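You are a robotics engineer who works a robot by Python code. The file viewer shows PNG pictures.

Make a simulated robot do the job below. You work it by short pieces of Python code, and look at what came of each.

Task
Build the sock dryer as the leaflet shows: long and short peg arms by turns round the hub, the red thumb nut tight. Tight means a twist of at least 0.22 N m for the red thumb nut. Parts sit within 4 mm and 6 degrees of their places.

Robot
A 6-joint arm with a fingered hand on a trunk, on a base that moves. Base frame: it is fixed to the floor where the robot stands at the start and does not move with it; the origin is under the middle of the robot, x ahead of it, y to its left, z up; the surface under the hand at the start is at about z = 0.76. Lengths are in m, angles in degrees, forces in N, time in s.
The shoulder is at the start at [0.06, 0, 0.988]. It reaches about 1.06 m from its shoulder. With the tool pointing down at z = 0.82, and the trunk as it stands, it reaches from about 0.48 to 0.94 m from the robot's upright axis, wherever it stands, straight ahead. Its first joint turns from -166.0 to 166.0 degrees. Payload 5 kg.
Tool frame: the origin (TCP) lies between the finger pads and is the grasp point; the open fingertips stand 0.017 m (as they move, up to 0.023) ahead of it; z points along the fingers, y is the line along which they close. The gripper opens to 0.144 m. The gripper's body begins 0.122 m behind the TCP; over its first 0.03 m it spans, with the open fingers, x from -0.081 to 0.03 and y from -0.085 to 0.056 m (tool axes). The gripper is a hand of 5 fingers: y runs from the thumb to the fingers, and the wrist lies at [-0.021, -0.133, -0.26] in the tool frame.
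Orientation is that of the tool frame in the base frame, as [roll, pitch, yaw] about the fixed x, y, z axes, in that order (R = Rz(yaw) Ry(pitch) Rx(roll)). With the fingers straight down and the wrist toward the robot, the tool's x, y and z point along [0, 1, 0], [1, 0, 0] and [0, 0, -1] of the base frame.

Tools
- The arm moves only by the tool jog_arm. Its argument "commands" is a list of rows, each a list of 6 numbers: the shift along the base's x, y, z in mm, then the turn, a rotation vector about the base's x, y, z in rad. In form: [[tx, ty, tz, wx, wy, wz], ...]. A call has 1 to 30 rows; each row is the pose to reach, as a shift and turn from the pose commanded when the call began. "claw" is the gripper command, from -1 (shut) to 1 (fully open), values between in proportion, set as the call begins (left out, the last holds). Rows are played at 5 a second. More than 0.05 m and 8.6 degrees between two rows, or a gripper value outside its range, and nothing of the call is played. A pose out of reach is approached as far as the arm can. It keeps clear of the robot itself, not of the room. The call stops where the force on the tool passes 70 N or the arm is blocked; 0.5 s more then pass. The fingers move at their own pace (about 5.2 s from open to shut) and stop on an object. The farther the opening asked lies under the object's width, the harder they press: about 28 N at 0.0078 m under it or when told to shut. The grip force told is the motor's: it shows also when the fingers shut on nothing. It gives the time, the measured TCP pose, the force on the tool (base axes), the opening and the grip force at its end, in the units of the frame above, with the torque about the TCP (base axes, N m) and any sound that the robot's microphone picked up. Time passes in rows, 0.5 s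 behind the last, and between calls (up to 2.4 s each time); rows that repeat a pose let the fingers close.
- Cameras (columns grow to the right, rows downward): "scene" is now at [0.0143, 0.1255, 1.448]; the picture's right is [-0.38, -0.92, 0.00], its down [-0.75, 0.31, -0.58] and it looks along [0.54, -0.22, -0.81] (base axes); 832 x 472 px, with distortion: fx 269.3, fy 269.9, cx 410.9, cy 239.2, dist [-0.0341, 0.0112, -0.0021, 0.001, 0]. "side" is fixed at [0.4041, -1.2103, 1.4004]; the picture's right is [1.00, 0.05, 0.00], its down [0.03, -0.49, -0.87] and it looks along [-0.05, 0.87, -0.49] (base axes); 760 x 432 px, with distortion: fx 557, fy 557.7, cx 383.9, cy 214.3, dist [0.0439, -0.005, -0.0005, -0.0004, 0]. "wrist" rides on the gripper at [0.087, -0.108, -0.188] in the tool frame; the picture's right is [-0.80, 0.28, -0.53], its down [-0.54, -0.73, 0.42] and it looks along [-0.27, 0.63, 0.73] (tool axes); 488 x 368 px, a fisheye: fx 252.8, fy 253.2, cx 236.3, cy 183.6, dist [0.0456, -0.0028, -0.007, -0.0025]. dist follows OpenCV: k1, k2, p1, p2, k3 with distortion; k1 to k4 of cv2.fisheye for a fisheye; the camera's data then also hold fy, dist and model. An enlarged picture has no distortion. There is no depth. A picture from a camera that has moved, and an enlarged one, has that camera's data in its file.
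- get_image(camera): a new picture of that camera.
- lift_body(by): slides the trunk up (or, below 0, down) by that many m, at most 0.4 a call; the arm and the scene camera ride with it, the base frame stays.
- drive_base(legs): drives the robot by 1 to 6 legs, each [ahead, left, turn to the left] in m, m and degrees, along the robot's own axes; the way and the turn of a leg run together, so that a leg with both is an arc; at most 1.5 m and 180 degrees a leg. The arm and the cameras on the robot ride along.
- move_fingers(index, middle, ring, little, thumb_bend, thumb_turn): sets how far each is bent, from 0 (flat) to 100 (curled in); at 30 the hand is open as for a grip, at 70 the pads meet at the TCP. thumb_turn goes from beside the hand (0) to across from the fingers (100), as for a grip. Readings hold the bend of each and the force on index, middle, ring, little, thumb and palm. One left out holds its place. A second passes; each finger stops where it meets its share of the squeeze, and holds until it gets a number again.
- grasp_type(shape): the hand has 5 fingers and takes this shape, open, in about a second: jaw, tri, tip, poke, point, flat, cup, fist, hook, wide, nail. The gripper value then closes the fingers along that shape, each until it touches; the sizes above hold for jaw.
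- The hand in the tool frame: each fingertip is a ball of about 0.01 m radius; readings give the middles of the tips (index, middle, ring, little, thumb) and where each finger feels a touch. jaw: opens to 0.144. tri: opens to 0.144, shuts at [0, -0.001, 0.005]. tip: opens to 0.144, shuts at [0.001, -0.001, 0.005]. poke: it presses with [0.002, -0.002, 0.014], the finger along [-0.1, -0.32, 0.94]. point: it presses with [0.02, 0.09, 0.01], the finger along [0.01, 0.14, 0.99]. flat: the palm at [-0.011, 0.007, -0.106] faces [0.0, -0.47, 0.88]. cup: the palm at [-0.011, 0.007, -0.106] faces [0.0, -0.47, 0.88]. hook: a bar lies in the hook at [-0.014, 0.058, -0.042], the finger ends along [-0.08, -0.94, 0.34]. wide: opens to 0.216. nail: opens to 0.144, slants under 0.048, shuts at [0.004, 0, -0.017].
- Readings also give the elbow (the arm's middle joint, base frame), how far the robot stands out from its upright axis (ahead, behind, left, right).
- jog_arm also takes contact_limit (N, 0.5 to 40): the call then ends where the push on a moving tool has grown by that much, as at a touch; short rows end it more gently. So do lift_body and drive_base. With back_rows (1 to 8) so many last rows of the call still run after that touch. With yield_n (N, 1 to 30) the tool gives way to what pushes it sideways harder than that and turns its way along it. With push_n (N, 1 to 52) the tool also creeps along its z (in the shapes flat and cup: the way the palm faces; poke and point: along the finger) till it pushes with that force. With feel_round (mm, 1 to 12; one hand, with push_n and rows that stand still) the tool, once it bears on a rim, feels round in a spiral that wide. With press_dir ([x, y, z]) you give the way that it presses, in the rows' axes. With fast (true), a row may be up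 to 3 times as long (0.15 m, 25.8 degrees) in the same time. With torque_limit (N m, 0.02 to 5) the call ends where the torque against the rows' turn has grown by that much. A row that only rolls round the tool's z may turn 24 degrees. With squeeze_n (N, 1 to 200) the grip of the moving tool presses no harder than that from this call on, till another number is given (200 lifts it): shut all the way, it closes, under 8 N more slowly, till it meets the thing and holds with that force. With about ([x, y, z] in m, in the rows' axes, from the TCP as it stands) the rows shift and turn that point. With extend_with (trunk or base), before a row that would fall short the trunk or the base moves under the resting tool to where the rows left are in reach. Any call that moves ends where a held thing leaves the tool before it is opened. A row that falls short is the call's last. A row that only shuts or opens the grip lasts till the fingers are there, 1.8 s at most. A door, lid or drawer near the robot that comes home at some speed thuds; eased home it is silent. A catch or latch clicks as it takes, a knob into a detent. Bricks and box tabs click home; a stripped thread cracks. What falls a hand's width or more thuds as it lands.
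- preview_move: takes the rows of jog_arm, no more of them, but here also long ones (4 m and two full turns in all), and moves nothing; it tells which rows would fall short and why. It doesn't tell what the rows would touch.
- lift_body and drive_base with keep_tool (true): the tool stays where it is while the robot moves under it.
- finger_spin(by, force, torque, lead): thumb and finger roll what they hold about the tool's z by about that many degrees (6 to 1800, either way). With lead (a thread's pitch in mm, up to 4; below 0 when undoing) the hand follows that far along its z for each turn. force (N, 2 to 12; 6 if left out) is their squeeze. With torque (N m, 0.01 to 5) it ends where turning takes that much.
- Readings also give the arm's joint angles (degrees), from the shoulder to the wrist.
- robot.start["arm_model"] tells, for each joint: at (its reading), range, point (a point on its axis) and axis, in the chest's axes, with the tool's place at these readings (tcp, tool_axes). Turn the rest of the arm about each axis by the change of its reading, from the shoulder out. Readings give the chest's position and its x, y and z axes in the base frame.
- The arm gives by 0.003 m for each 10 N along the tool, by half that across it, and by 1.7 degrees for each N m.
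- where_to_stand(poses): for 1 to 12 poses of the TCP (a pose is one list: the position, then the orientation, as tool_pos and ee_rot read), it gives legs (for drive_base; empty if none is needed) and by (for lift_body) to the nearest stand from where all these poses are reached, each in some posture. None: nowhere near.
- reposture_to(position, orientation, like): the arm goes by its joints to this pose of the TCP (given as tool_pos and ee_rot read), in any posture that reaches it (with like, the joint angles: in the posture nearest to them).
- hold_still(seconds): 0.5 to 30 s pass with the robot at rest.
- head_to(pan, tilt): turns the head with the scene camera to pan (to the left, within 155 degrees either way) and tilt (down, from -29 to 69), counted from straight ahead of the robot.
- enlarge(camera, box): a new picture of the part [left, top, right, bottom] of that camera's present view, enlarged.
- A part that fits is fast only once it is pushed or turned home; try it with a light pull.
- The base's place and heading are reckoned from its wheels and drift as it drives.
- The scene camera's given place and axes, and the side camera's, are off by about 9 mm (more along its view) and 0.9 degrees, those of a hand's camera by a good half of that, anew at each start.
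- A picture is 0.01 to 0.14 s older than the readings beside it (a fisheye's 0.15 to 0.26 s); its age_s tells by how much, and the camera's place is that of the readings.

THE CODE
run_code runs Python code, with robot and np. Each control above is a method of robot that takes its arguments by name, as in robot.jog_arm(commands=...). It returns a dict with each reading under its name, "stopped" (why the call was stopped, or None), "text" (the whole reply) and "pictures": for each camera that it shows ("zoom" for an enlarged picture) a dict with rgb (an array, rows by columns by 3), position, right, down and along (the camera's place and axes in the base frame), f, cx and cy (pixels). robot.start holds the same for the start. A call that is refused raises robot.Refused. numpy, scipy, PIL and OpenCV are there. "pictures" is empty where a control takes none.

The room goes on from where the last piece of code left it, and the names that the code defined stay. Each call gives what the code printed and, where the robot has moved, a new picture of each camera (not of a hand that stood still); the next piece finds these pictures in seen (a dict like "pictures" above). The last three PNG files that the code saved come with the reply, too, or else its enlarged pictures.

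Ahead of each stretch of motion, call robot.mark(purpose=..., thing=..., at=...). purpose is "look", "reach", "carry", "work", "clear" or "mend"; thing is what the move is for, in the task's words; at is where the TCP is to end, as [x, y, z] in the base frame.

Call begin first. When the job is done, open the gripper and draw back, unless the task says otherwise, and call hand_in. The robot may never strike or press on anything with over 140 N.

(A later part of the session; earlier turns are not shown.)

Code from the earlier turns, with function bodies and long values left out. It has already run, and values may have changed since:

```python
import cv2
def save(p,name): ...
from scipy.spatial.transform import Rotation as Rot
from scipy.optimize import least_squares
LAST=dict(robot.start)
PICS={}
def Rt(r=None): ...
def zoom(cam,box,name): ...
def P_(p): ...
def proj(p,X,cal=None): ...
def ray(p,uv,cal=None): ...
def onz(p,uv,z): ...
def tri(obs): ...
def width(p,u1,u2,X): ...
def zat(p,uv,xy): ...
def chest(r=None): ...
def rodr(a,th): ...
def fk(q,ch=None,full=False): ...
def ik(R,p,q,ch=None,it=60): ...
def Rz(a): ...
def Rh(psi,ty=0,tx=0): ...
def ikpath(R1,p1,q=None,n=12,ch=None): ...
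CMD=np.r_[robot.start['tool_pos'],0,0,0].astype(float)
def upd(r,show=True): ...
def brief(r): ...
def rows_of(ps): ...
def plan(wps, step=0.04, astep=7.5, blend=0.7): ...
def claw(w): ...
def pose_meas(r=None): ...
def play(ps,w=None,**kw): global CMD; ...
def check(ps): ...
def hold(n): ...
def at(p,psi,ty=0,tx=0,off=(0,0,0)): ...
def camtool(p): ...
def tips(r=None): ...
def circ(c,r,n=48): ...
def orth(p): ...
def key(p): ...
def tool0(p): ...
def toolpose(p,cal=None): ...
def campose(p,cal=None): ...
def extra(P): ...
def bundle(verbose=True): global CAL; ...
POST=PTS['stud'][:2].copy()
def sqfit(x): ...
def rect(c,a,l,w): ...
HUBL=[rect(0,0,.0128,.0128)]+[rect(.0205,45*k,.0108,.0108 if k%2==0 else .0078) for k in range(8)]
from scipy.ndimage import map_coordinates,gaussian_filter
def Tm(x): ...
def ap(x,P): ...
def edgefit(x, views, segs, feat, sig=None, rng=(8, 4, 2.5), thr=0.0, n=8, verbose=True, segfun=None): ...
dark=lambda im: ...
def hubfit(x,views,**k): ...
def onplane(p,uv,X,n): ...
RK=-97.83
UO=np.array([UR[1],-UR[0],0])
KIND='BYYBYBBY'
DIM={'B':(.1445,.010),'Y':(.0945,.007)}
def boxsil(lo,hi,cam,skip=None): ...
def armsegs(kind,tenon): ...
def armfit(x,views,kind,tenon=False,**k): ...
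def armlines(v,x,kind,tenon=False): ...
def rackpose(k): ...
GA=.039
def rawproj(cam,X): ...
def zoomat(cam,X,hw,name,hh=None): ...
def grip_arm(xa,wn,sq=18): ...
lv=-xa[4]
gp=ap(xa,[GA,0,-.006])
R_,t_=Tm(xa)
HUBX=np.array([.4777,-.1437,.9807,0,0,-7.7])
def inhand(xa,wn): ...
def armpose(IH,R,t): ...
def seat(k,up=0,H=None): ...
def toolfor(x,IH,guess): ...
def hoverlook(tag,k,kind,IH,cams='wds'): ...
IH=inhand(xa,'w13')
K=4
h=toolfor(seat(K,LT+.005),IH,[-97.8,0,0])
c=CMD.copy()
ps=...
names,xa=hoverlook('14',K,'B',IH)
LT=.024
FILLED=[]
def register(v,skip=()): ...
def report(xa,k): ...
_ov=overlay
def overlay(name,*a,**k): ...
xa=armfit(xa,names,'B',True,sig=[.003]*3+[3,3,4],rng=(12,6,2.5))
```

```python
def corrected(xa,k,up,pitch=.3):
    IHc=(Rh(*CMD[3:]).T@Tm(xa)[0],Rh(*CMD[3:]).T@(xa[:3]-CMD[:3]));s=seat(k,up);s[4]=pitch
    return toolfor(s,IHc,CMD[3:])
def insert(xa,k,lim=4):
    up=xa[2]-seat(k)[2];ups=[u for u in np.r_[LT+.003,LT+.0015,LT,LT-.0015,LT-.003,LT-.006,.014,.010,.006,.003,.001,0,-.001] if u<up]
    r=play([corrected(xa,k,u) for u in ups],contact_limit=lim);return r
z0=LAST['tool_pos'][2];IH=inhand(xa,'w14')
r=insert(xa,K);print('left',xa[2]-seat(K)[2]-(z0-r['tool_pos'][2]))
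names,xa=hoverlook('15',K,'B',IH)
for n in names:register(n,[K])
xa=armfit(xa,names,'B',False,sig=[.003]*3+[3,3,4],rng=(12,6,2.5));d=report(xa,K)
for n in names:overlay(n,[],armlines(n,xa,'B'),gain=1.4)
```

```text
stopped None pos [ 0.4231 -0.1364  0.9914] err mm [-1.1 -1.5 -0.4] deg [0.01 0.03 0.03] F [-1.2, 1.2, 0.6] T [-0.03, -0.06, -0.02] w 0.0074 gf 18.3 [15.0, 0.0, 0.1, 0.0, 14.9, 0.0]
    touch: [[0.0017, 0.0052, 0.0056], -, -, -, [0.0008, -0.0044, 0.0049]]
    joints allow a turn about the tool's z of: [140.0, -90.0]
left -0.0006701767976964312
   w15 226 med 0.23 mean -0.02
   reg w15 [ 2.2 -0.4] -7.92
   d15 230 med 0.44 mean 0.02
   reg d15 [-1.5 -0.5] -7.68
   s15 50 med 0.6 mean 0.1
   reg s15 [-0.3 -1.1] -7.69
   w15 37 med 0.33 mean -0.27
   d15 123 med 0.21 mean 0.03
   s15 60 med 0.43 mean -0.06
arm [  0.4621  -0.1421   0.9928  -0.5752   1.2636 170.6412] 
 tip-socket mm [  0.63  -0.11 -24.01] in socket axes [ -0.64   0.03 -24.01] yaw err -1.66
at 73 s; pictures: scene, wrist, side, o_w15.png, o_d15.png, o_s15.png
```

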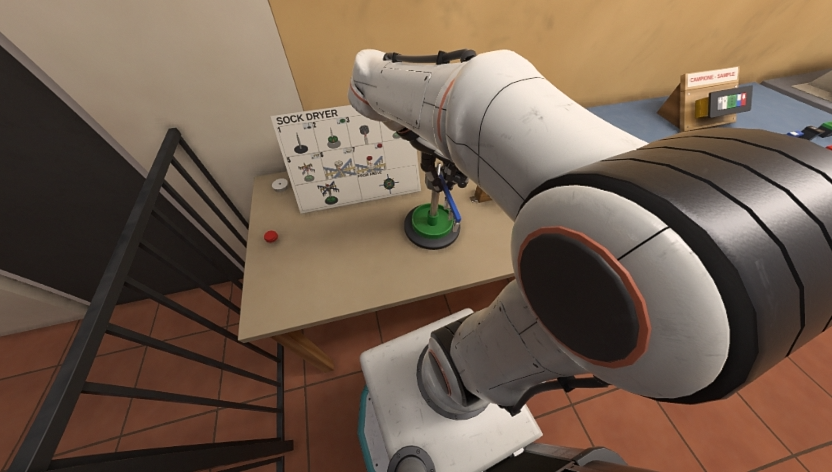

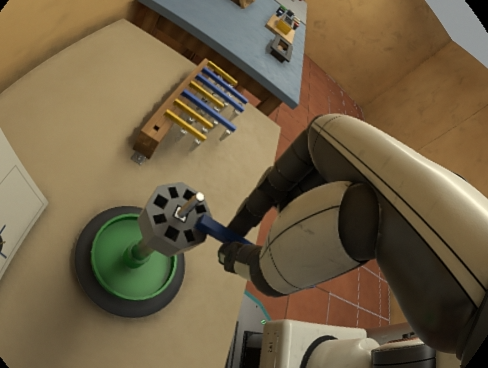

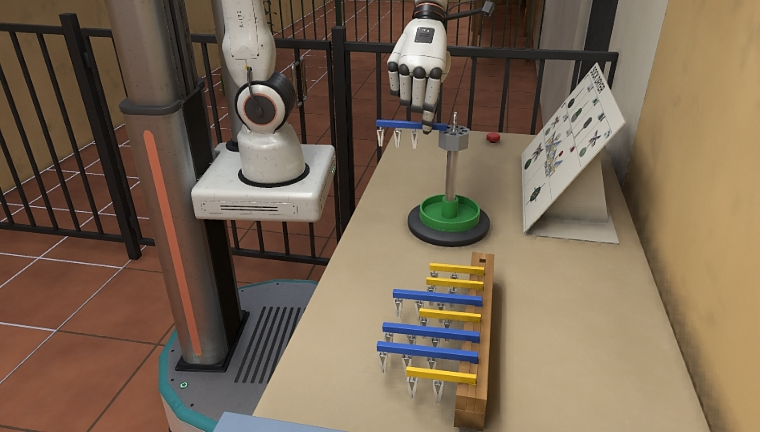

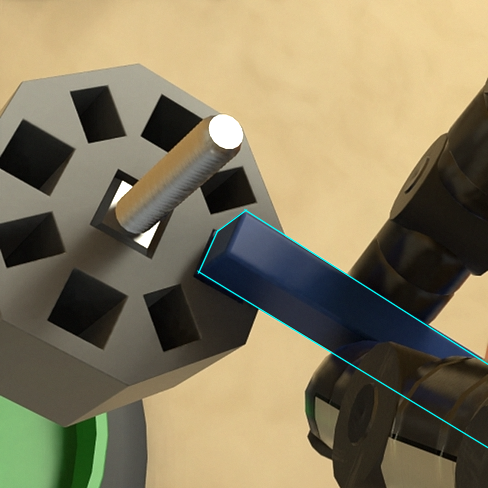

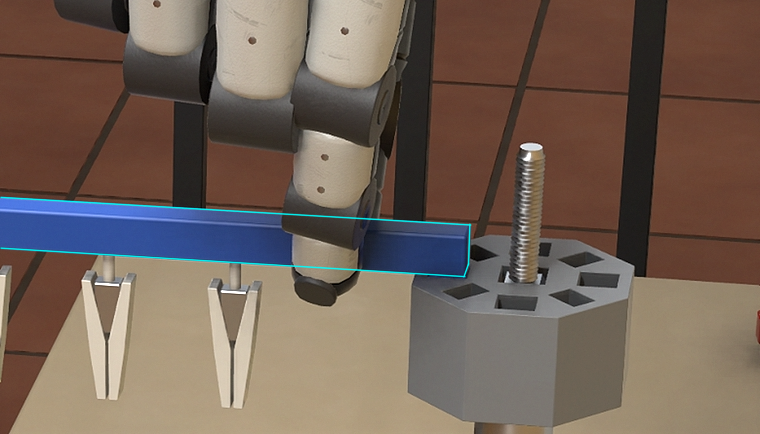

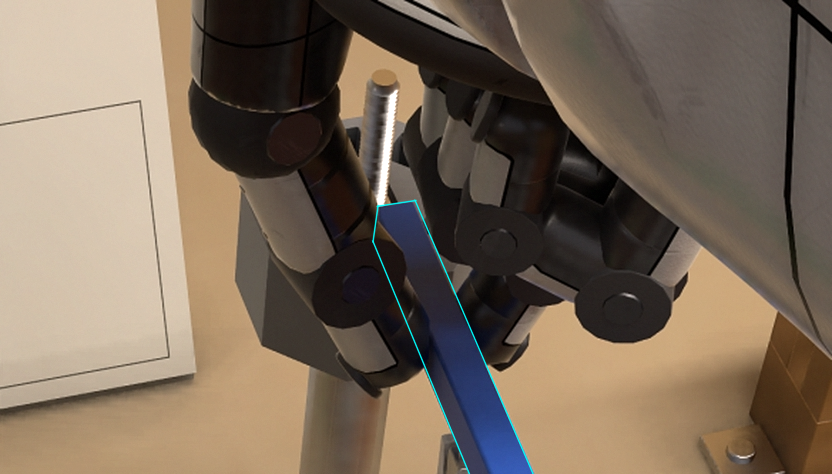

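```python
NAME={'B':'long peg arm','Y':'short peg arm'}
def release_rows(c,up=.03):return [c,c,c+[0,0,.003,0,0,0],c+[0,0,.012,0,0,0]]
def to_rack(i,tag,prev,ty=2.4):
    global CMD
    c=CMD.copy();xa=rackpose(i);gp=ap(xa,[GA,0,-.006]);g=at(gp,RK,ty,0,(0.0005,-.001,.005))
    robot.mark(purpose='clear',thing=NAME[prev],at=list(c[:3]+[0,0,.02]))
    r=play([c,c,c+[0,0,.002,0,0,0],c+[0,0,.009,0,0,0],c+[0,0,.022,0,0,0]],w=.02)
    if r['stopped'] or max(r['finger forces'])>1: raise Exception('check')
    robot.mark(purpose='reach',thing=NAME[KIND[i]],at=list(g[:3]))
    a=np.r_[c[:2],1.06,c[3:]];b=np.r_[g[:2],1.0,g[3:]];m=a+(b-a)*.8;m[2]=1.06
    ps=plan([(a,.025),m,b,(g+[0,0,.05,0,0,0],.035),(g+[0,0,.026,0,0,0],.012)],step=.04,astep=7.5)
    check(ps);r=play(ps)
    zoomat('wrist',gp,65,'w'+tag);zoomat('side',gp+UO*.03,60,'d'+tag);names=['w'+tag,'d'+tag]
    xa=armfit(xa,names,KIND[i],sig=[.003]*3+[1,1,2],rng=(10,5,2.5));print(xa,xa-rackpose(i))
    R,t=toolpose('w'+tag);T=np.array(LAST['fingertips'])@R.T+t
    for n in names:overlay(n,[gp],armlines(n,xa,KIND[i]),[(T[j],.01) for j in(0,4)],gain=1.4)
    return xa
FILLED.append(K)
xa=to_rack(3,'16','B')
```

```text
stopped None pos [ 0.424  -0.1356  1.0128] err mm [-0.2 -0.7 -1. ] deg [0.01 0.03 0.03] F [-0.2, 0.5, -0.1] T [-0.04, 0.01, 0.0] w 0.0215 gf 0.1 [0.0, 0.1, 0.0, 0.1, 0.1, 0.1]
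    joints allow a turn about the tool's z of: [150.0, -90.0]
19 rows ok True max dq [6. 4. 0. 4. 2. 5. 5.] end [ 41.  21.   0. 101. -58.  50.  74.]
stopped None pos [ 0.476  -0.4868  0.8552] err mm [ 0.6  0.5 -1.8] deg [0.01 0.1  0.03] F [0.1, 0.1, -0.2] T [-0.02, -0.02, 0.01] w 0.0211 gf 0.1 [0.1, 0.1, 0.1, 0.0, 0.0, 0.0]
    joints allow a turn about the tool's z of: [100.0, -30.0]
   w16 53 med 0.15 mean -0.01
   d16 151 med 0.25 mean 0.0
[  0.5145  -0.4923   0.8341   0.0279   2.1794 172.4055] [-0.     -0.0007  0.0004  0.0279 -0.2206  0.2355]
at 80 s; pictures: scene, wrist, side, d16.png, o_w16.png, o_d16.png
```

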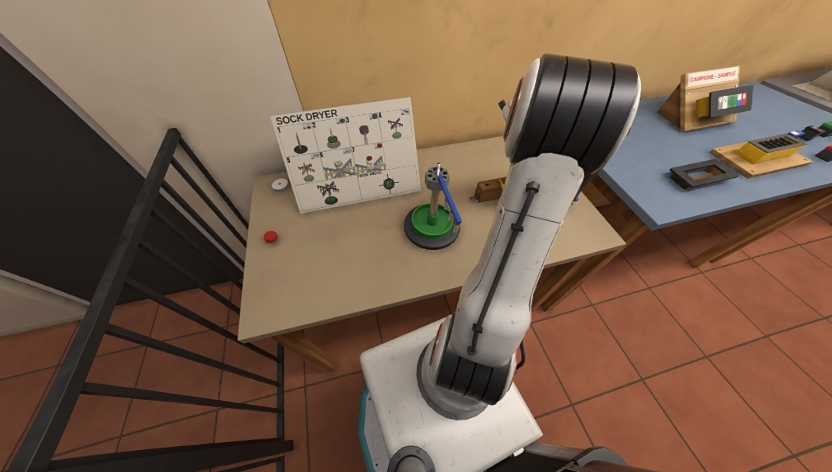

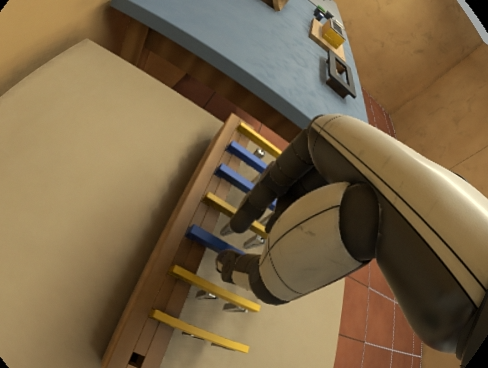

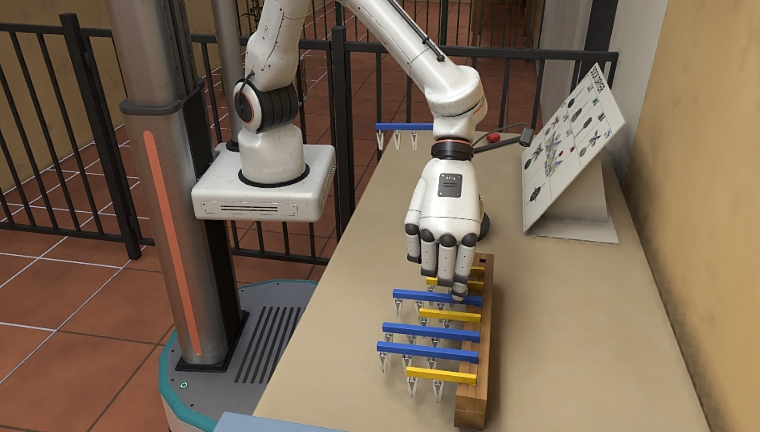

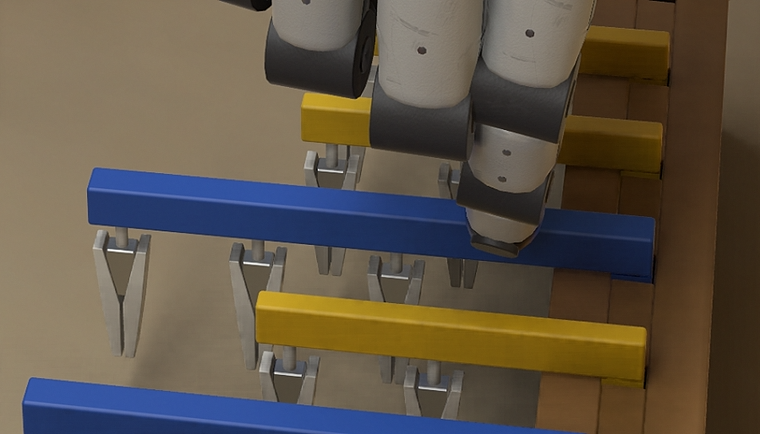

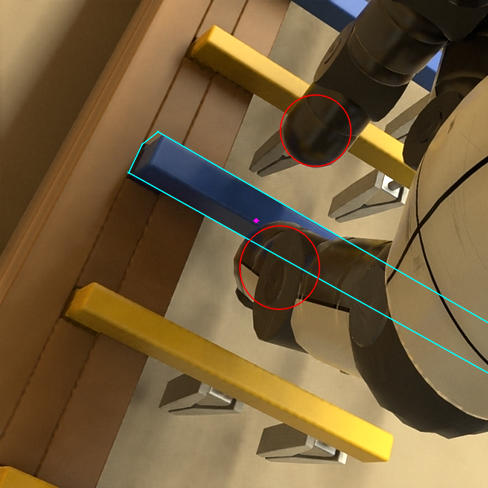

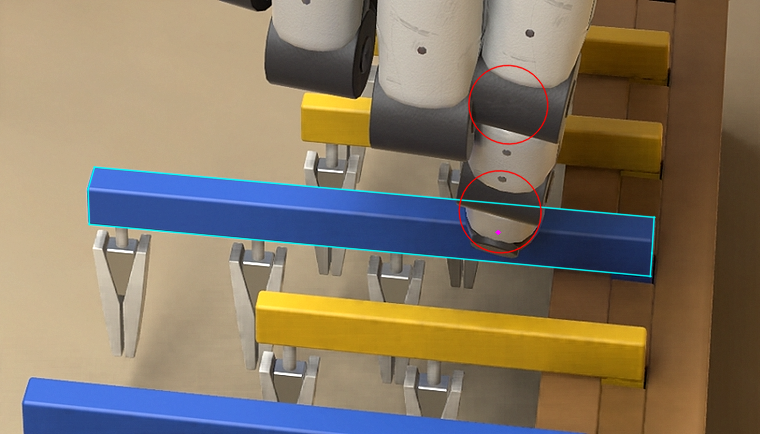

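```python
def pick(xa,i,tag,tag2,k):
    kind=KIND[i];r=grip_arm(xa,'w'+tag)
    if r['stopped'] or min(r['finger forces'][0],r['finger forces'][4])<5:raise Exception('check grip')
    c=CMD.copy();z0=LAST['tool_pos'][2]
    robot.mark(purpose='carry',thing=NAME[kind],at=list(ap(seat(k),[GA,0,-.001])))
    r=play([c+[0,0,dz,0,-1.6*min(1,dz/.006),0] for dz in(.002,.006,.011,.016,.021,.026,.031,.036)],contact_limit=8)
    xa=xa.copy();xa[2]+=LAST['tool_pos'][2]-z0;xa[4]=1;gp=ap(xa,[GA,0,-.006])
    zoomat('wrist',gp,65,'w'+tag2);zoomat('side',gp+UO*.03,60,'d'+tag2);names=['w'+tag2,'d'+tag2]
    xa=armfit(xa,names,kind,True,sig=[.003]*3+[3,3,4],rng=(14,7,2.5));print(xa,LAST['fingertips'])
    for n in names:overlay(n,[],armlines(n,xa,kind,True),gain=1.4)
    IH=inhand(xa,'w'+tag2);print('in hand',IH[1],toolfor(seat(4),IH,[-97,0,0])[3:])
    if r['stopped']:raise Exception('check lift')
    return xa,IH
PSI={0:82.3,1:-232.7,2:-187.7,3:-142.7,4:-97.7,5:-52.7,6:-7.7,7:37.3}
def carry(k,IH,kind,tag,H=1.10,cams='wds'):
    h=toolfor(seat(k,LT+.007),IH,[PSI[k],0,0]);c=CMD.copy();print(h)
    a=c.copy();a[2]=.925;b=c+(h-c)*.45;b[:2]=c[:2]+(h[:2]-c[:2])*.08;b[2]=H;e=h.copy();e[2]=H
    ps=plan([(a,.028),b,e,(h+[0,0,.015,0,0,0],.025),(h,.008)],step=.04)
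    check(ps);r=play(ps)
    names,xa=hoverlook(tag,k,kind,IH,cams)
    for n in names:overlay(n,[],armlines(n,xa,kind,True)+[ap(HUBX,L) for L in HUBL],gain=1.4)
    return names,xa
K=2
xa,IH=pick(xa,3,'16','17',K)
```

```text
move [ 0.0003 -0.0007 -0.0243]
stopped None pos [ 0.4759 -0.4891  0.8318] err mm [ 0.2 -1.2 -0.9] deg [ 0.01  0.1  -0.07] F [0.0, -0.4, 0.3] T [-0.04, 0.03, -0.01] w 0.0211 gf 0.1 [0.0, 0.0, 0.1, 0.0, 0.0, 0.0]
    joints allow a turn about the tool's z of: [110.0, -30.0]
stopped None pos [ 0.4755 -0.4891  0.8323] err mm [-0.2 -1.2 -0.4] deg [-0.09  0.11 -0.17] F [-1.7, 0.2, 1.0] T [-0.05, 0.01, -0.06] w 0.0049 gf 17.9 [17.6, 0.1, 0.0, 0.1, 16.3, 0.0]
    mean force: [-0.99, -0.58, 0.21]
    touch: [[0.0026, 0.0047, 0.0062], -, -, -, [0.0009, -0.0047, 0.0039]]
    joints allow a turn about the tool's z of: [110.0, -30.0]
[[0.0035, 0.0116, 0.0064], [-0.0131, -0.0047, -0.0818], [-0.0365, -0.0079, -0.0918], [-0.0524, -0.0081, -0.1001], [0.0015, -0.0149, 0.0038]]
stopped None pos [ 0.4752 -0.4887  0.8702] err mm [-0.5 -0.8  1.5] deg [-0.2   0.03 -0.07] F [-0.2, 0.1, 0.4] T [-0.03, -0.01, -0.02] w 0.0055 gf 17.9 [17.0, 0.1, 0.0, 0.1, 17.1, 0.1]
    touch: [[0.0032, 0.0042, 0.006], -, -, -, [0.0017, -0.0049, 0.004]]
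    joints allow a turn about the tool's z of: [90.0, -30.0]
   w17 74 med 0.25 mean -0.11
   d17 60 med 0.57 mean 0.37
[  0.5157  -0.4901   0.8754  -0.184    0.6439 174.4673] [[0.0039, 0.011, 0.0057], [-0.0116, -0.0028, -0.0848], [-0.0356, -0.0056, -0.0938], [-0.0524, -0.0081, -0.1001], [0.0015, -0.0149, 0.0038]]
in hand [ 0.0406 -0.0042 -0.0052] [-100.0968    0.1977   -0.4611]
at 86 s; pictures: scene, wrist, side, d17.png, o_w17.png, o_d17.png
```

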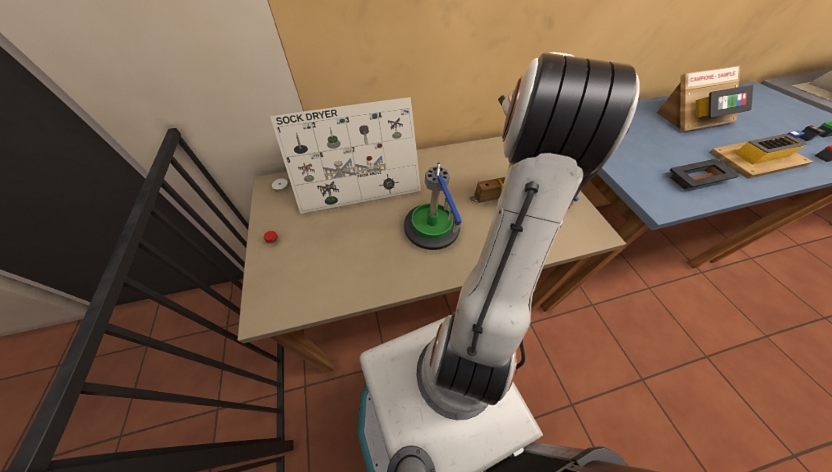

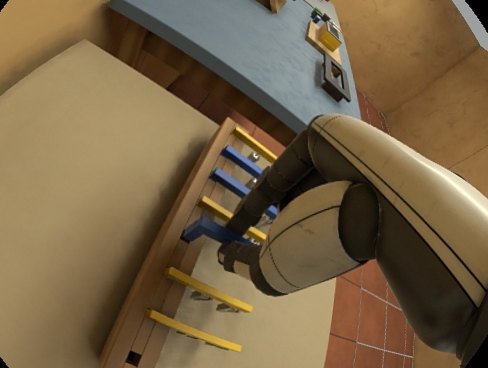

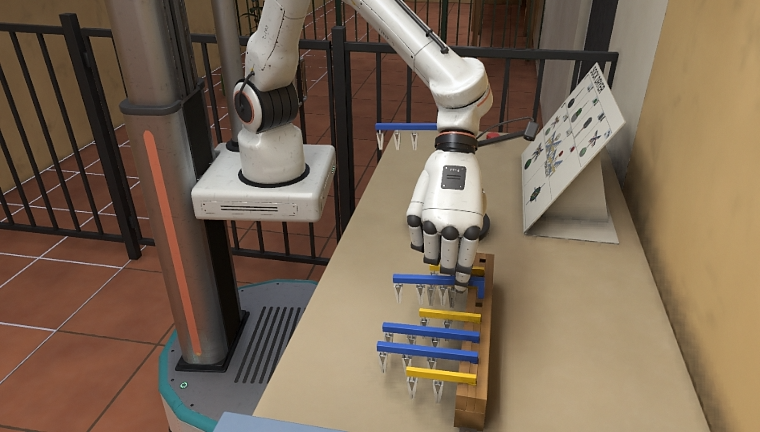

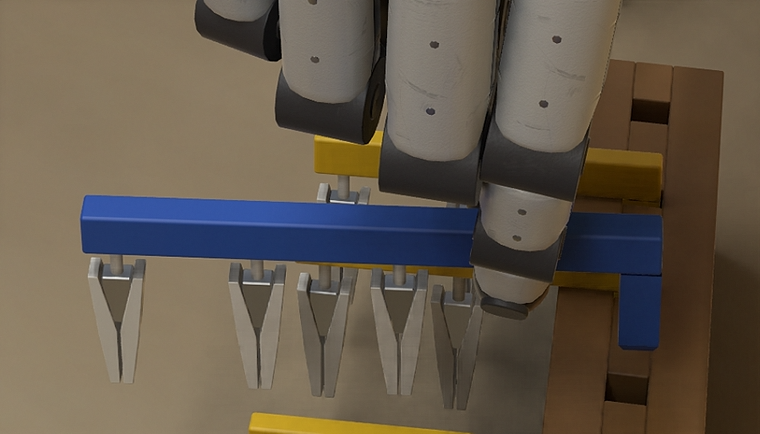

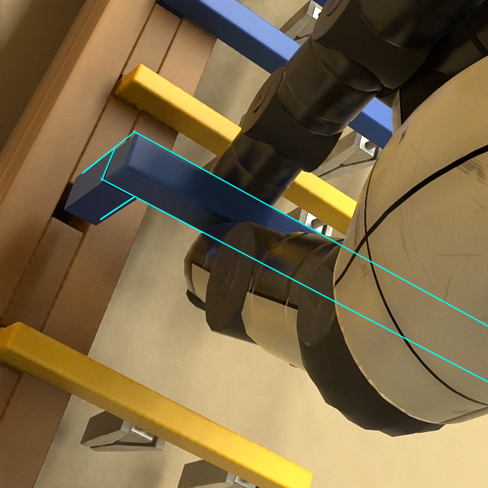

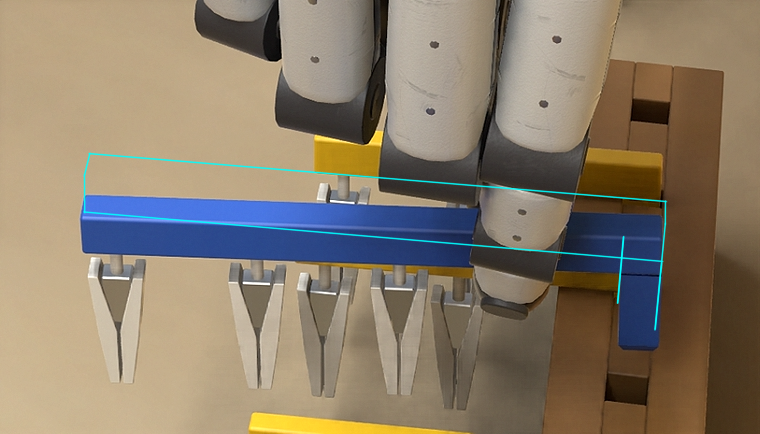

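```python
xa[2]=.871;xa[4]=3
xa=armfit(xa,['w17','d17'],'B',True,sig=[.003]*3+[3,3,4],rng=(25,12,6,2.5));print(xa)
IH=inhand(xa,'w17');print('in hand',IH[1],toolfor(seat(4),IH,[-97,0,0])[3:])
for n in['w17','d17']:overlay(n,[],armlines(n,xa,'B',True),gain=1.4)
def carryplan(k,IH,H=1.10):
    h=toolfor(seat(k,LT+.007),IH,[PSI[k],0,0]);c=CMD.copy();print(h)
    a=c.copy();a[2]=.925;b=c+(h-c)*.45;b[:2]=c[:2]+(h[:2]-c[:2])*.08;b[2]=H;e=h.copy();e[2]=H
    ps=plan([(a,.028),b,e,(h+[0,0,.015,0,0,0],.025),(h,.008)],step=.04)
    qs=check(ps);print(qs.min(0).round(0),qs.max(0).round(0));return ps
ps=carryplan(K,IH);print(robot.preview_move(commands=rows_of(ps))['text'])
```

```text
w17 75 med 0.54 mean 0.03
   d17 171 med 0.27 mean 0.02
[  0.5151  -0.4921   0.8721  -7.079    2.899  176.1208]
in hand [ 0.0402 -0.0022 -0.0019] [-101.9757   -1.5437   -7.519 ]
[   0.4857   -0.0885    1.0231 -191.9757   -1.5437   -7.519 ]
23 rows ok False max dq [ 3.  4.  0.  9. 11. 15. 10.] end [ 10.  26.   0.  73. -76. 169. 103.]
[  10.   18.    0.   55. -110.   55.   43.] [ 41.  30.   0.  99. -57. 169. 104.]
would fall short: row 12, 13, 14, 15, 16, 17, 18, 19, 20, 21, 22, 23 (row 12: joint 5 at its end (1 is at the shoulder); short by 0.03 m and 5.0 degrees; the last pose is in reach with the trunk moved by 0.1 m; with extend_with the robot looks for a place from which the rows are in reach)
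fingertips at the last pose, as now bent (base frame): [[0.473, -0.09, 1.018], [0.501, -0.082, 1.106], [0.51, -0.061, 1.115], [0.516, -0.045, 1.122], [0.499, -0.093, 1.017]]
at 86 s; pictures: scene, wrist, side, o_w17.png, o_d17.png
```

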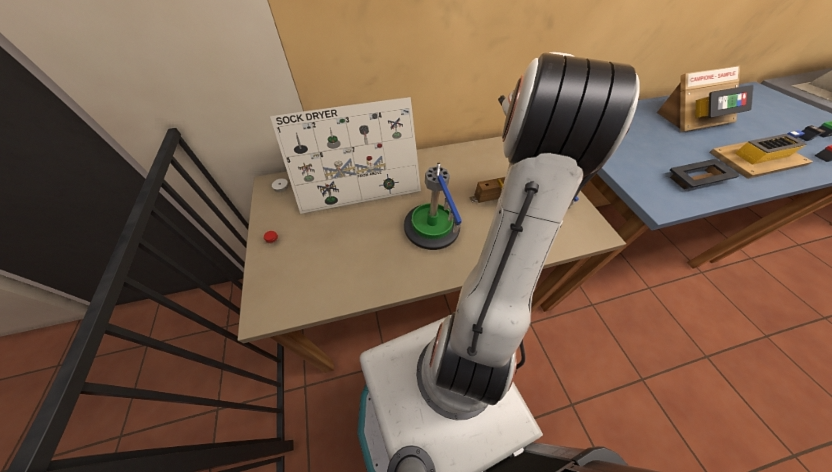

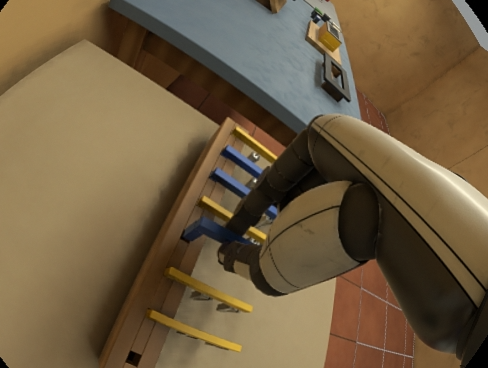

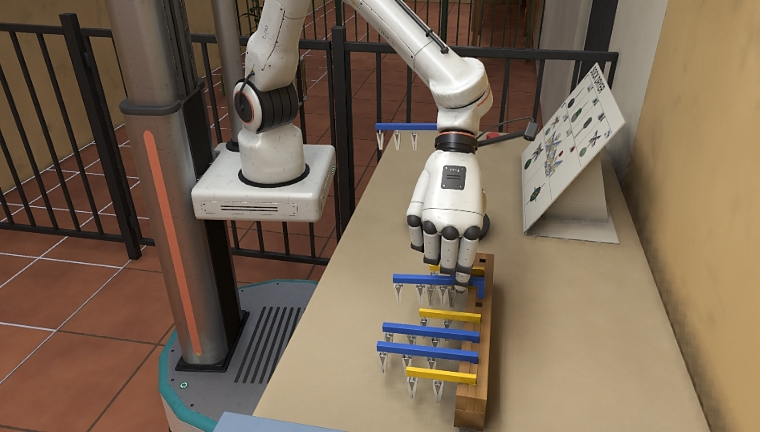

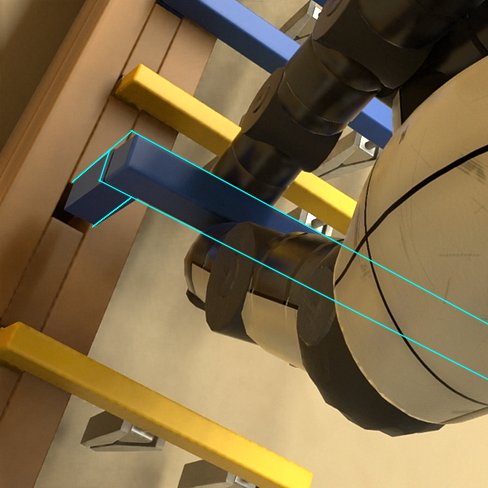

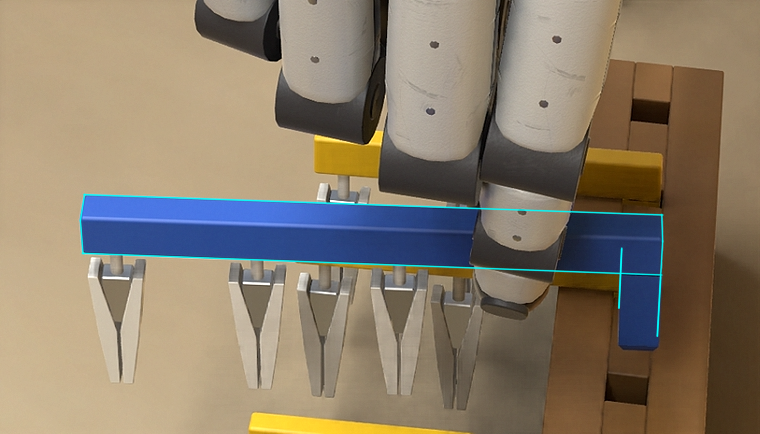

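```python
from scipy.spatial import ConvexHull
def armparts(kind):
    L,W=DIM[kind];e=.0006
    bar=[[x+sx*e*(a!=0),y+sy*e*(a!=1),z+sz*e*(a!=2)] for x,sx in((0,1),(L,-1)) for y,sy in((-W/2,1),(W/2,-1)) for z,sz in((-.012,1),(0,-1)) for a in range(3)]
    ten=[[x,y,z] for x in(0,.010) for y in(-W/2,W/2) for z in(-.012,-.0344)]+[[x,y,-.036] for x in(.0013,.0087) for y in(-W/2+.0013,W/2-.0013)]
    return np.array(bar),np.array(ten)
def armsegs(kind,tenon):
    parts=armparts(kind)[:2 if tenon else 1]
    def f(v,x):
        out=[];H=[]
        for P in parts:
            uv=proj(v,ap(x,P));h=ConvexHull(uv).vertices;H.append((h,uv[h].astype(np.float32)))
        for i,P in enumerate(parts):
            h=H[i][0];c=P.mean(0)
            for a,b in zip(P[h],P[np.roll(h,-1)]):
                l=np.linalg.norm(b-a)
                if l<.003:continue
                n=1 if l>.05 and not tenon else int(np.ceil(l/.008))
                for j in range(n):
                    aa=a+(b-a)*j/n;bb=a+(b-a)*(j+1)/n
                    if len(parts)>1 and cv2.pointPolygonTest(H[1-i][1],tuple(map(float,proj(v,ap(x,(aa+bb)/2)))),True)>.5:continue
                    out+=[(aa,bb,c)]*(2 if i else 1)
        return out
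    return f
xa=armfit(xa,['w17','d17'],'B',True,sig=[.003]*3+[5,5,5],rng=(6,3,2));print(xa)
IH=inhand(xa,'w17');print('in hand',IH[1],toolfor(seat(4),IH,[-97,0,0])[3:])
for n in['w17','d17']:overlay(n,[],armlines(n,xa,'B',True),gain=1.4)
for up in(.12,.18):
    ch=(chest()[0],chest()[1]+[0,0,up]);print('trunk',up)
    qr=np.array(LAST['joint angles'])
    for i in(1,7):print(' rack',i,ikpath(Rh(RK,2.4),ap(rackpose(i),[GA,0,0]),qr,ch=ch))
    q4,_=ikpath(Rh(RK),np.r_[POST,1.05],qr,ch=ch)
    for ks in((3,2,1),(5,6,7,0)):
        q=q4
        for k in ks:
            o=[]
            for u in(.11,0):
                h=toolfor(seat(k,u),IH,[PSI[k],0,0]);q,ok=ikpath(Rh(*h[3:]),h[:3],q,ch=ch);o+=[q.round(0),ok]
            print(' ',k,*o)
    for nm,p,psi in(('cap',[.855,.286,.775],0),('cap',[.855,.286,.775],-20),('nut',[.625,.338,.78],-20)):print(' ',nm,psi,ikpath(Rh(psi),p,q4,ch=ch))
```

```text
w17 73 med 0.51 mean -0.01
   d17 213 med 0.25 mean -0.0
[  0.5149  -0.4927   0.8722 -10.8169   3.4502 175.3903]
in hand [ 0.04   -0.0016 -0.002 ] [-101.4543   -1.9414  -11.255 ]
trunk 0.12
 rack 1 (array([ 32.6296,  30.1668,   0.    , 112.5179, -75.0805,  42.1532, 108.4123]), np.True_)
 rack 7 (array([ 53.588 ,  48.6285,   0.    ,  79.1869, -57.9866,  37.0519,  73.04  ]), np.True_)
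  3 [ -2.  15.   0.  95. -83. 146.  88.] True [ -2.  22.   0. 103. -65. 123. 110.] True
  2 [ 10.  30.   0.  75. -87. 178.  92.] False [ 10.  35.   0.  83. -55. 144. 123.] True
  1 [ 24.  32.   0.  72. -41. 158. 146.] True [ 24.  37.   0.  80. -23. 133. 160.] True
  5 [  7. -29.   0. 139. -67.  56.  62.] True [  7. -19.   0. 149. -82.  45.  91.] False
  6 [ 37. -24.   0. 136.  31.  33. -64.] True [  37.  -14.    0.  145.   74.   21. -103.] True
  7 [  44.   -0.    0.  114.   32.   76. -124.] True [  44.    8.    0.  122.   43.   65. -135.] True
  0 [  36.   20.    0.   89.    5.  115. -160.] True [  36.   26.    0.   96.   12.  101. -162.] True
  cap 0 (array([-21.9046,  66.8573,   0.    ,  53.8207, -37.3995,  31.7685,  36.1401]), np.True_)
  cap -20 (array([-25.2856,  71.5946,   0.    ,  44.7859, -52.2008,  49.8101,  56.6211]), np.True_)
  nut -20 (array([-40.1495,  44.5155,   0.    ,  96.1725, -73.217 ,  42.0195, 100.403 ]), np.True_)
trunk 0.18
 rack 1 (array([ 32.6344,  37.747 ,   0.    , 111.4021, -82.8849,  39.3516, 119.6472]), np.True_)
 rack 7 (array([ 53.5895,  54.6318,   0.    ,  77.9929, -63.473 ,  33.5572,  81.4257]), np.True_)
  3 [ -2.  18.   0. 100. -71. 132. 102.] True [ -2.  27.   0. 104. -59. 113. 118.] True
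  2 [ 10.  32.   0.  80. -67. 159. 111.] True [ 10.  39.   0.  85. -46. 132. 132.] True
  1 [ 24.  34.   0.  77. -29. 142. 156.] True [ 24.  41.   0.  82. -17. 123. 164.] True
  5 [  7. -24.   0. 145. -73.  49.  76.] True [  7.  -9.   0. 152. -97.  42. 112.] False
  6 [ 37. -20.   0. 141.  49.  25. -79.] True [  37.   -5.    0.  148.  108.   22. -140.] False
  7 [  44.    3.    0.  119.   38.   70. -130.] True [  44.   14.    0.  124.   50.   61. -144.] True
  0 [  36.   23.    0.   93.    9.  107. -161.] True [  36.   31.    0.   98.   16.   94. -164.] True
  cap 0 (array([-21.8994,  73.5958,   0.    ,  50.0894, -39.7466,  28.7564,  40.4284]), np.True_)
  cap -20 (array([-25.2805,  78.7394,   0.    ,  40.0634, -53.3067,  47.6088,  59.5804]), np.True_)
  nut -20 (array([-40.1424,  51.7108,   0.    ,  93.8659, -78.8853,  39.6289, 108.7868]), np.True_)
at 86 s; pictures: o_w17.png, o_d17.png
```

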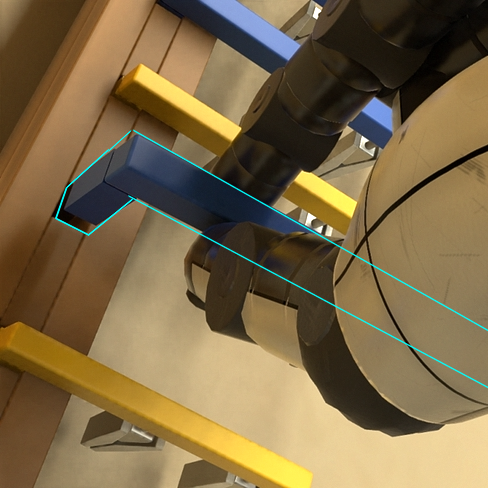

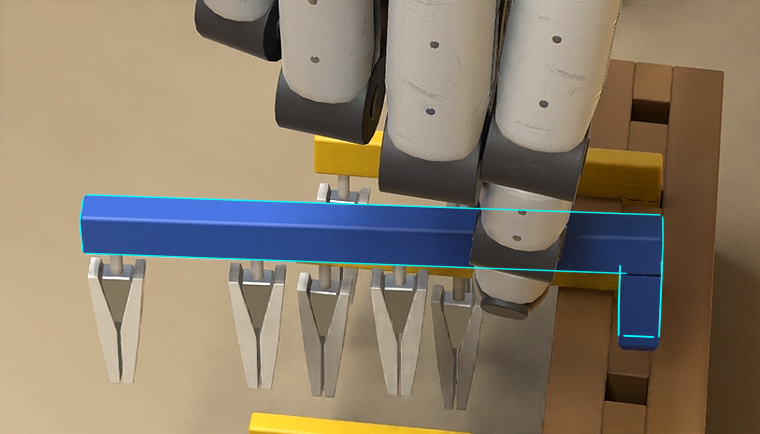

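```python
def fB(im):
    im=gaussian_filter(im,(.5,.5,0));return np.clip((im[...,2]-im[...,0])/(im[...,2]+18),.02,.42)*2.5
def fY(im):
    im=gaussian_filter(im,(.5,.5,0));return np.clip((im[...,1]-im[...,2])/(im[...,1]+10),.42,.75)*3
FE={'B':fB,'Y':fY}
xa=np.array([0.5151,-0.4921,0.8721,-4,2.899,176.12])
xa=armfit(xa,['w17','d17'],'B',True,sig=[.003]*3+[5,5,5],rng=(9,5,3,2));print(xa)
IH=inhand(xa,'w17');print('in hand',IH[1],toolfor(seat(4),IH,[-97,0,0])[3:])
for n in['w17','d17']:overlay(n,[],armlines(n,xa,'B',True),gain=1.4)
print(armfit([0.461,-0.1438,1.0223,-1.3877,0.6154,171.3672],['w14','d14','s14'],'B',True,sig=[.003]*3+[5,5,5],rng=(6,3,2)))
for up in(.06,.08,.10):
    ch=(chest()[0],chest()[1]+[0,0,up]);print('trunk',up)
    q4,_=ikpath(Rh(RK),np.r_[POST,1.05],qr,ch=ch)
    for ks in((3,2,1),(5,6,7,0)):
        q=q4
        for k in ks:
            o=[]
            for u in(.10,0):
                h=toolfor(seat(k,u),IH,[PSI[k],0,0]);q,ok=ikpath(Rh(*h[3:]),h[:3],q,ch=ch);o+=[q.round(0),ok]
            print(' ',k,*o)
```

```text
w17 34 med 0.77 mean -0.03
   d17 213 med 0.41 mean 0.33
[  0.5147  -0.492    0.8722  -2.9284   3.8972 174.5833]
in hand [ 0.0398 -0.0022 -0.002 ] [-100.3701   -2.9276   -3.3508]
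   w14 79 med 0.52 mean -0.01
   d14 142 med 0.53 mean 0.5
   s14 71 med 0.34 mean 0.31
[  0.4614  -0.1434   1.0222  -0.6031   0.559  171.527 ]
trunk 0.06
  3 [  1.   9.   0.  93. -82. 147.  82.] True [  1.  12.   0. 103. -64. 124. 103.] True
  2 [ 10.  22.   0.  76. -71. 164. 106.] False [ 10.  25.   0.  86. -53. 142. 123.] True
  1 [ 22.  25.   0.  71. -41. 156. 150.] True [ 22.  27.   0.  82. -24. 131. 163.] True
  5 [ 12. -26.   0. 127. -53.  64.  40.] True [ 12. -22.   0. 138. -57.  50.  57.] True
  6 [ 34. -21.   0. 123.   7.  48. -48.] True [ 34. -17.   0. 134.  21.  32. -55.] True
  7 [  40.   -2.    0.  106.   19.   80. -111.] True [  40.    2.    0.  115.   28.   67. -118.] True
  0 [  33.   15.    0.   85.   -1.  116. -154.] True [  33.   19.    0.   95.    7.  101. -155.] True
trunk 0.08
  3 [  1.   9.   0.  96. -77. 142.  87.] True [  1.  13.   0. 104. -62. 121. 106.] True
  2 [ 10.  22.   0.  78. -85. 178.  91.] False [ 10.  26.   0.  87. -50. 137. 127.] True
  1 [ 22.  25.   0.  74. -36. 149. 154.] True [ 22.  28.   0.  84. -22. 127. 165.] True
  5 [ 12. -26.   0. 129. -53.  62.  43.] True [ 12. -21.   0. 140. -59.  47.  61.] True
  6 [ 34. -21.   0. 125.  10.  45. -49.] True [ 34. -15.   0. 136.  26.  28. -58.] True
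  7 [  40.   -2.    0.  108.   21.   77. -113.] True [  40.    3.    0.  117.   30.   65. -120.] True
  0 [  33.   16.    0.   87.    1.  113. -154.] True [  33.   20.    0.   96.    8.   99. -156.] True
trunk 0.1
  3 [  1.  10.   0.  98. -73. 137.  92.] True [  1.  15.   0. 106. -59. 117. 109.] True
  2 [ 10.  23.   0.  80. -70. 162. 107.] True [ 10.  27.   0.  89. -47. 133. 130.] True
  1 [ 22.  25.   0.  76. -32. 144. 157.] True [ 22.  29.   0.  85. -20. 123. 166.] True
  5 [ 12. -25.   0. 132. -54.  59.  46.] True [ 12. -19.   0. 142. -62.  45.  66.] True
  6 [ 34. -20.   0. 128.  12.  41. -50.] True [ 34. -14.   0. 137.  31.  25. -62.] True
  7 [  40.   -1.    0.  110.   22.   75. -114.] True [  40.    5.    0.  118.   33.   63. -122.] True
  0 [  33.   16.    0.   89.    2.  110. -154.] True [  33.   21.    0.   97.    9.   96. -156.] True
at 86 s; pictures: o_w17.png, o_d17.png
```

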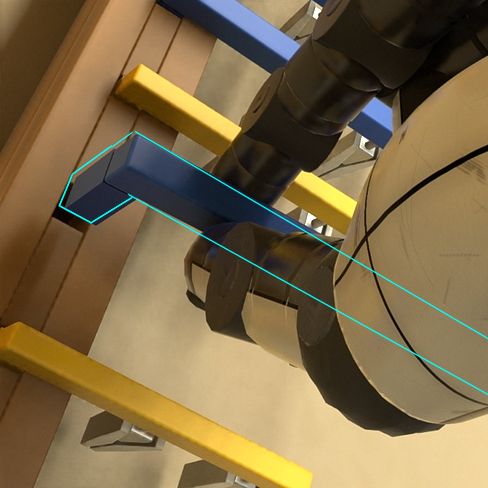

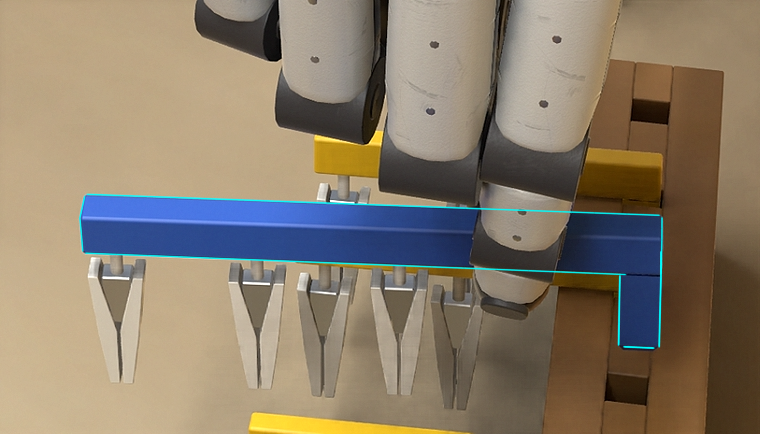

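```python
im=PICS['w17']['rgb']
for u,v in[(140,150),(115,165),(85,190),(100,205),(180,190),(270,222),(65,215),(220,170),(135,90),(200,135),(150,125),(100,120),(150,280),(50,260)]:print((u,v),im[v-1:v+2,u-1:u+2].mean((0,1)).round(0))
def gB(im):return np.clip((im[...,2]-im[...,0]-1)/7,0,1)
def gY(im):return np.clip(((im[...,1]-im[...,2])/(im[...,1]+6)-.48)/.1,0,1)*np.clip((im[...,1]/(im[...,0]+1)-.66)/.04,0,1)*np.clip((im[...,0]-im[...,1])/5,0,1)
GATE={'B':gB,'Y':gY}
def armfit(x,views,kind,tenon=False,sig=[.003]*3+[4,4,4],rng=(12,6,3),verbose=True):
    x=np.array(x,float);x0=x.copy();sig=np.array(sig,float);sf=armsegs(kind,tenon)
    IM={v:gaussian_filter(PICS[v]['rgb'].astype(float),(.7,.7,0)) for v in views}
    for rg in rng:
        data=[]
        for v in views:
            Ms=[];Ns=[];Qs=[]
            for a,b,ins in sf(v,x):
                m=max(4,int(np.linalg.norm(b-a)/.002))
                M=a+(b-a)*np.linspace(.12,.88,m)[:,None];uv=proj(v,ap(x,M));d=uv[-1]-uv[0]
                if np.linalg.norm(d)<2:continue
                nn=np.array([-d[1],d[0]])/np.linalg.norm(d)
                if np.dot(proj(v,ap(x,ins))-uv[0],nn)>0:nn=-nn
                ss=np.arange(-rg-3,rg+3.01,.25);G=uv[:,None,:]+ss[None,:,None]*nn
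                val=np.stack([map_coordinates(IM[v][...,c],[G[...,1],G[...,0]],order=1,cval=np.nan) for c in range(3)],-1)
                g=GATE[kind](val);gr=np.linalg.norm(val[:,15:-9]-val[:,9:-15],axis=2)/1.5
                sc=gr*(g[:,:-24]>.5)*(g[:,24:]<.5)
                for i in range(m):
                    if np.isnan(sc[i]).any():continue
                    j=sc[i].argmax()
                    if sc[i,j]>2.5 and 0<j<sc.shape[1]-1 and gr[i,j]>=max(gr[i,j-1],gr[i,j+1]):Ms.append(M[i]);Ns.append(nn);Qs.append(G[i,j+12])
            if Ms:data.append((v,np.array(Ms),np.array(Ns),np.array(Qs)))
        def res(y):return np.concatenate([((proj(v,ap(y,M))-Q)*N).sum(1) for v,M,N,Q in data]+[np.repeat((y-x0)/sig,4)])
        x=least_squares(res,x,loss='cauchy',f_scale=max(.7,rg/4),x_scale=[.001]*3+[1]*3).x
    if verbose:
        for v,M,N,Q in data:
            e=((proj(v,ap(x,M))-Q)*N).sum(1);print('  ',v,len(e),'med',np.median(np.abs(e)).round(2),'mean',np.median(e).round(2))
    return x
xa=armfit([0.5151,-0.4921,0.8721,-4,2.899,176.12],['w17','d17'],'B',True,rng=(9,5,3));print(xa)
IH=inhand(xa,'w17');print('in hand',IH[1],toolfor(seat(4),IH,[-97,0,0])[3:])
for n in['w17','d17']:overlay(n,[],armlines(n,xa,'B',True),gain=1.4)
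print(armfit([0.461,-0.1438,1.0223,-1.3877,0.6154,171.3672],['w14','d14','s14'],'B',True,rng=(6,3)))
print(armfit(rackpose(4),['w16','d16'],'Y',False,rng=(9,5,3))-rackpose(4))
```

```text
(140, 150) [60. 66. 82.]
(115, 165) [54. 54. 55.]
(85, 190) [50. 50. 52.]
(100, 205) [24. 27. 38.]
(180, 190) [21. 31. 47.]
(270, 222) [32. 42. 63.]
(65, 215) [8. 4. 2.]
(220, 170) [37. 28. 16.]
(135, 90) [63. 41.  2.]
(200, 135) [81. 56. 12.]
(150, 125) [59. 41. 22.]
(100, 120) [89. 65. 38.]
(150, 280) [116. 101.  75.]
(50, 260) [71. 48. 27.]
   w17 50 med 0.53 mean 0.19
   d17 212 med 0.25 mean 0.23
[  0.5148  -0.4923   0.8725  -4.2736   3.5358 175.2737]
in hand [ 0.04   -0.002  -0.0023] [-101.0992   -2.4505   -4.7189]
   w14 113 med 0.33 mean -0.24
   d14 158 med 0.37 mean 0.27
   s14 86 med 0.4 mean 0.39
[  0.4615  -0.1438   1.0223  -1.0216   0.6358 171.3816]
   w16 27 med 0.49 mean 0.48
   d16 116 med 0.25 mean -0.0
[-0.0001 -0.0011  0.0007 -1.8885 -0.0029  0.0533]
at 86 s; pictures: o_w17.png, o_d17.png
```

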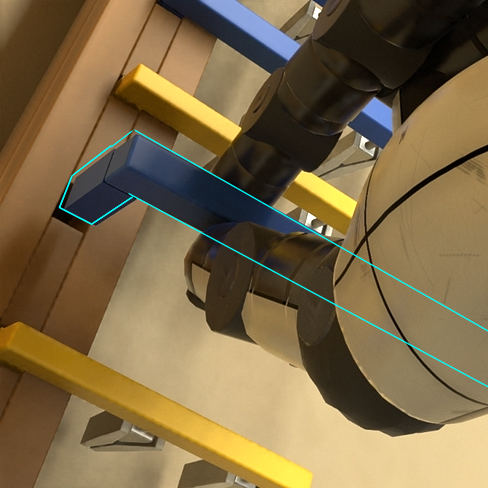

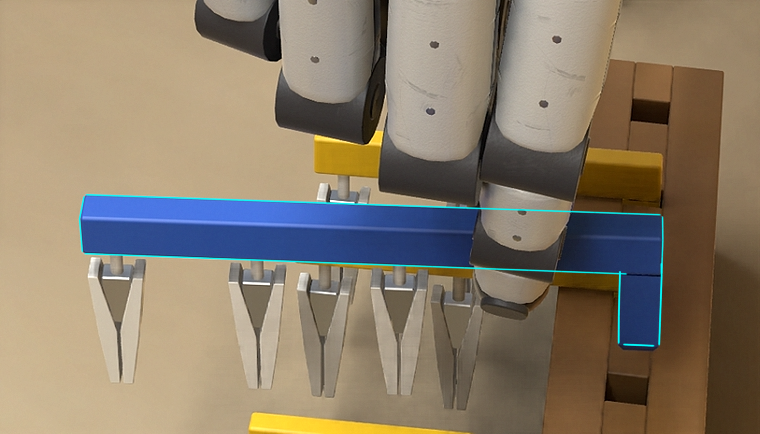

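```python
def gB(im):return ((im[...,2]-im[...,0]>-.04*im[...,0])&(im[...,2]>22))*1.
GATE['B']=gB
for r0 in(-5,0):
    xa=armfit([0.5148,-0.4923,0.8725,r0,3.3,175.5],['w17','d17'],'B',True,rng=(9,5,3));print(xa)
IH=inhand(xa,'w17');print('in hand',IH[1],toolfor(seat(4),IH,[-97,0,0])[3:])
for n in['w17','d17']:overlay(n,[],armlines(n,xa,'B',True),gain=1.4)
x=armfit([0.461,-0.1438,1.0223,-1.3877,0.6154,171.3672],['w14','d14','s14'],'B',True,rng=(6,3));print(x)
overlay('w14',[],armlines('w14',x,'B',True),gain=1.4)
```

```text
w17 56 med 0.59 mean 0.21
   d17 211 med 0.3 mean 0.23
[  0.5148  -0.4923   0.8725  -4.3369   3.5154 175.3037]
   w17 56 med 0.6 mean 0.13
   d17 211 med 0.28 mean 0.24
[  0.5148  -0.4923   0.8725  -4.2545   3.4973 175.3333]
in hand [ 0.04   -0.002  -0.0023] [-101.1549   -2.4088   -4.7008]
   w14 114 med 0.37 mean -0.23
   d14 155 med 0.36 mean 0.28
   s14 94 med 0.39 mean 0.37
[  0.4615  -0.1438   1.0223  -1.0094   0.6384 171.3809]
at 86 s; pictures: o_w17.png, o_d17.png, o_w14.png
```

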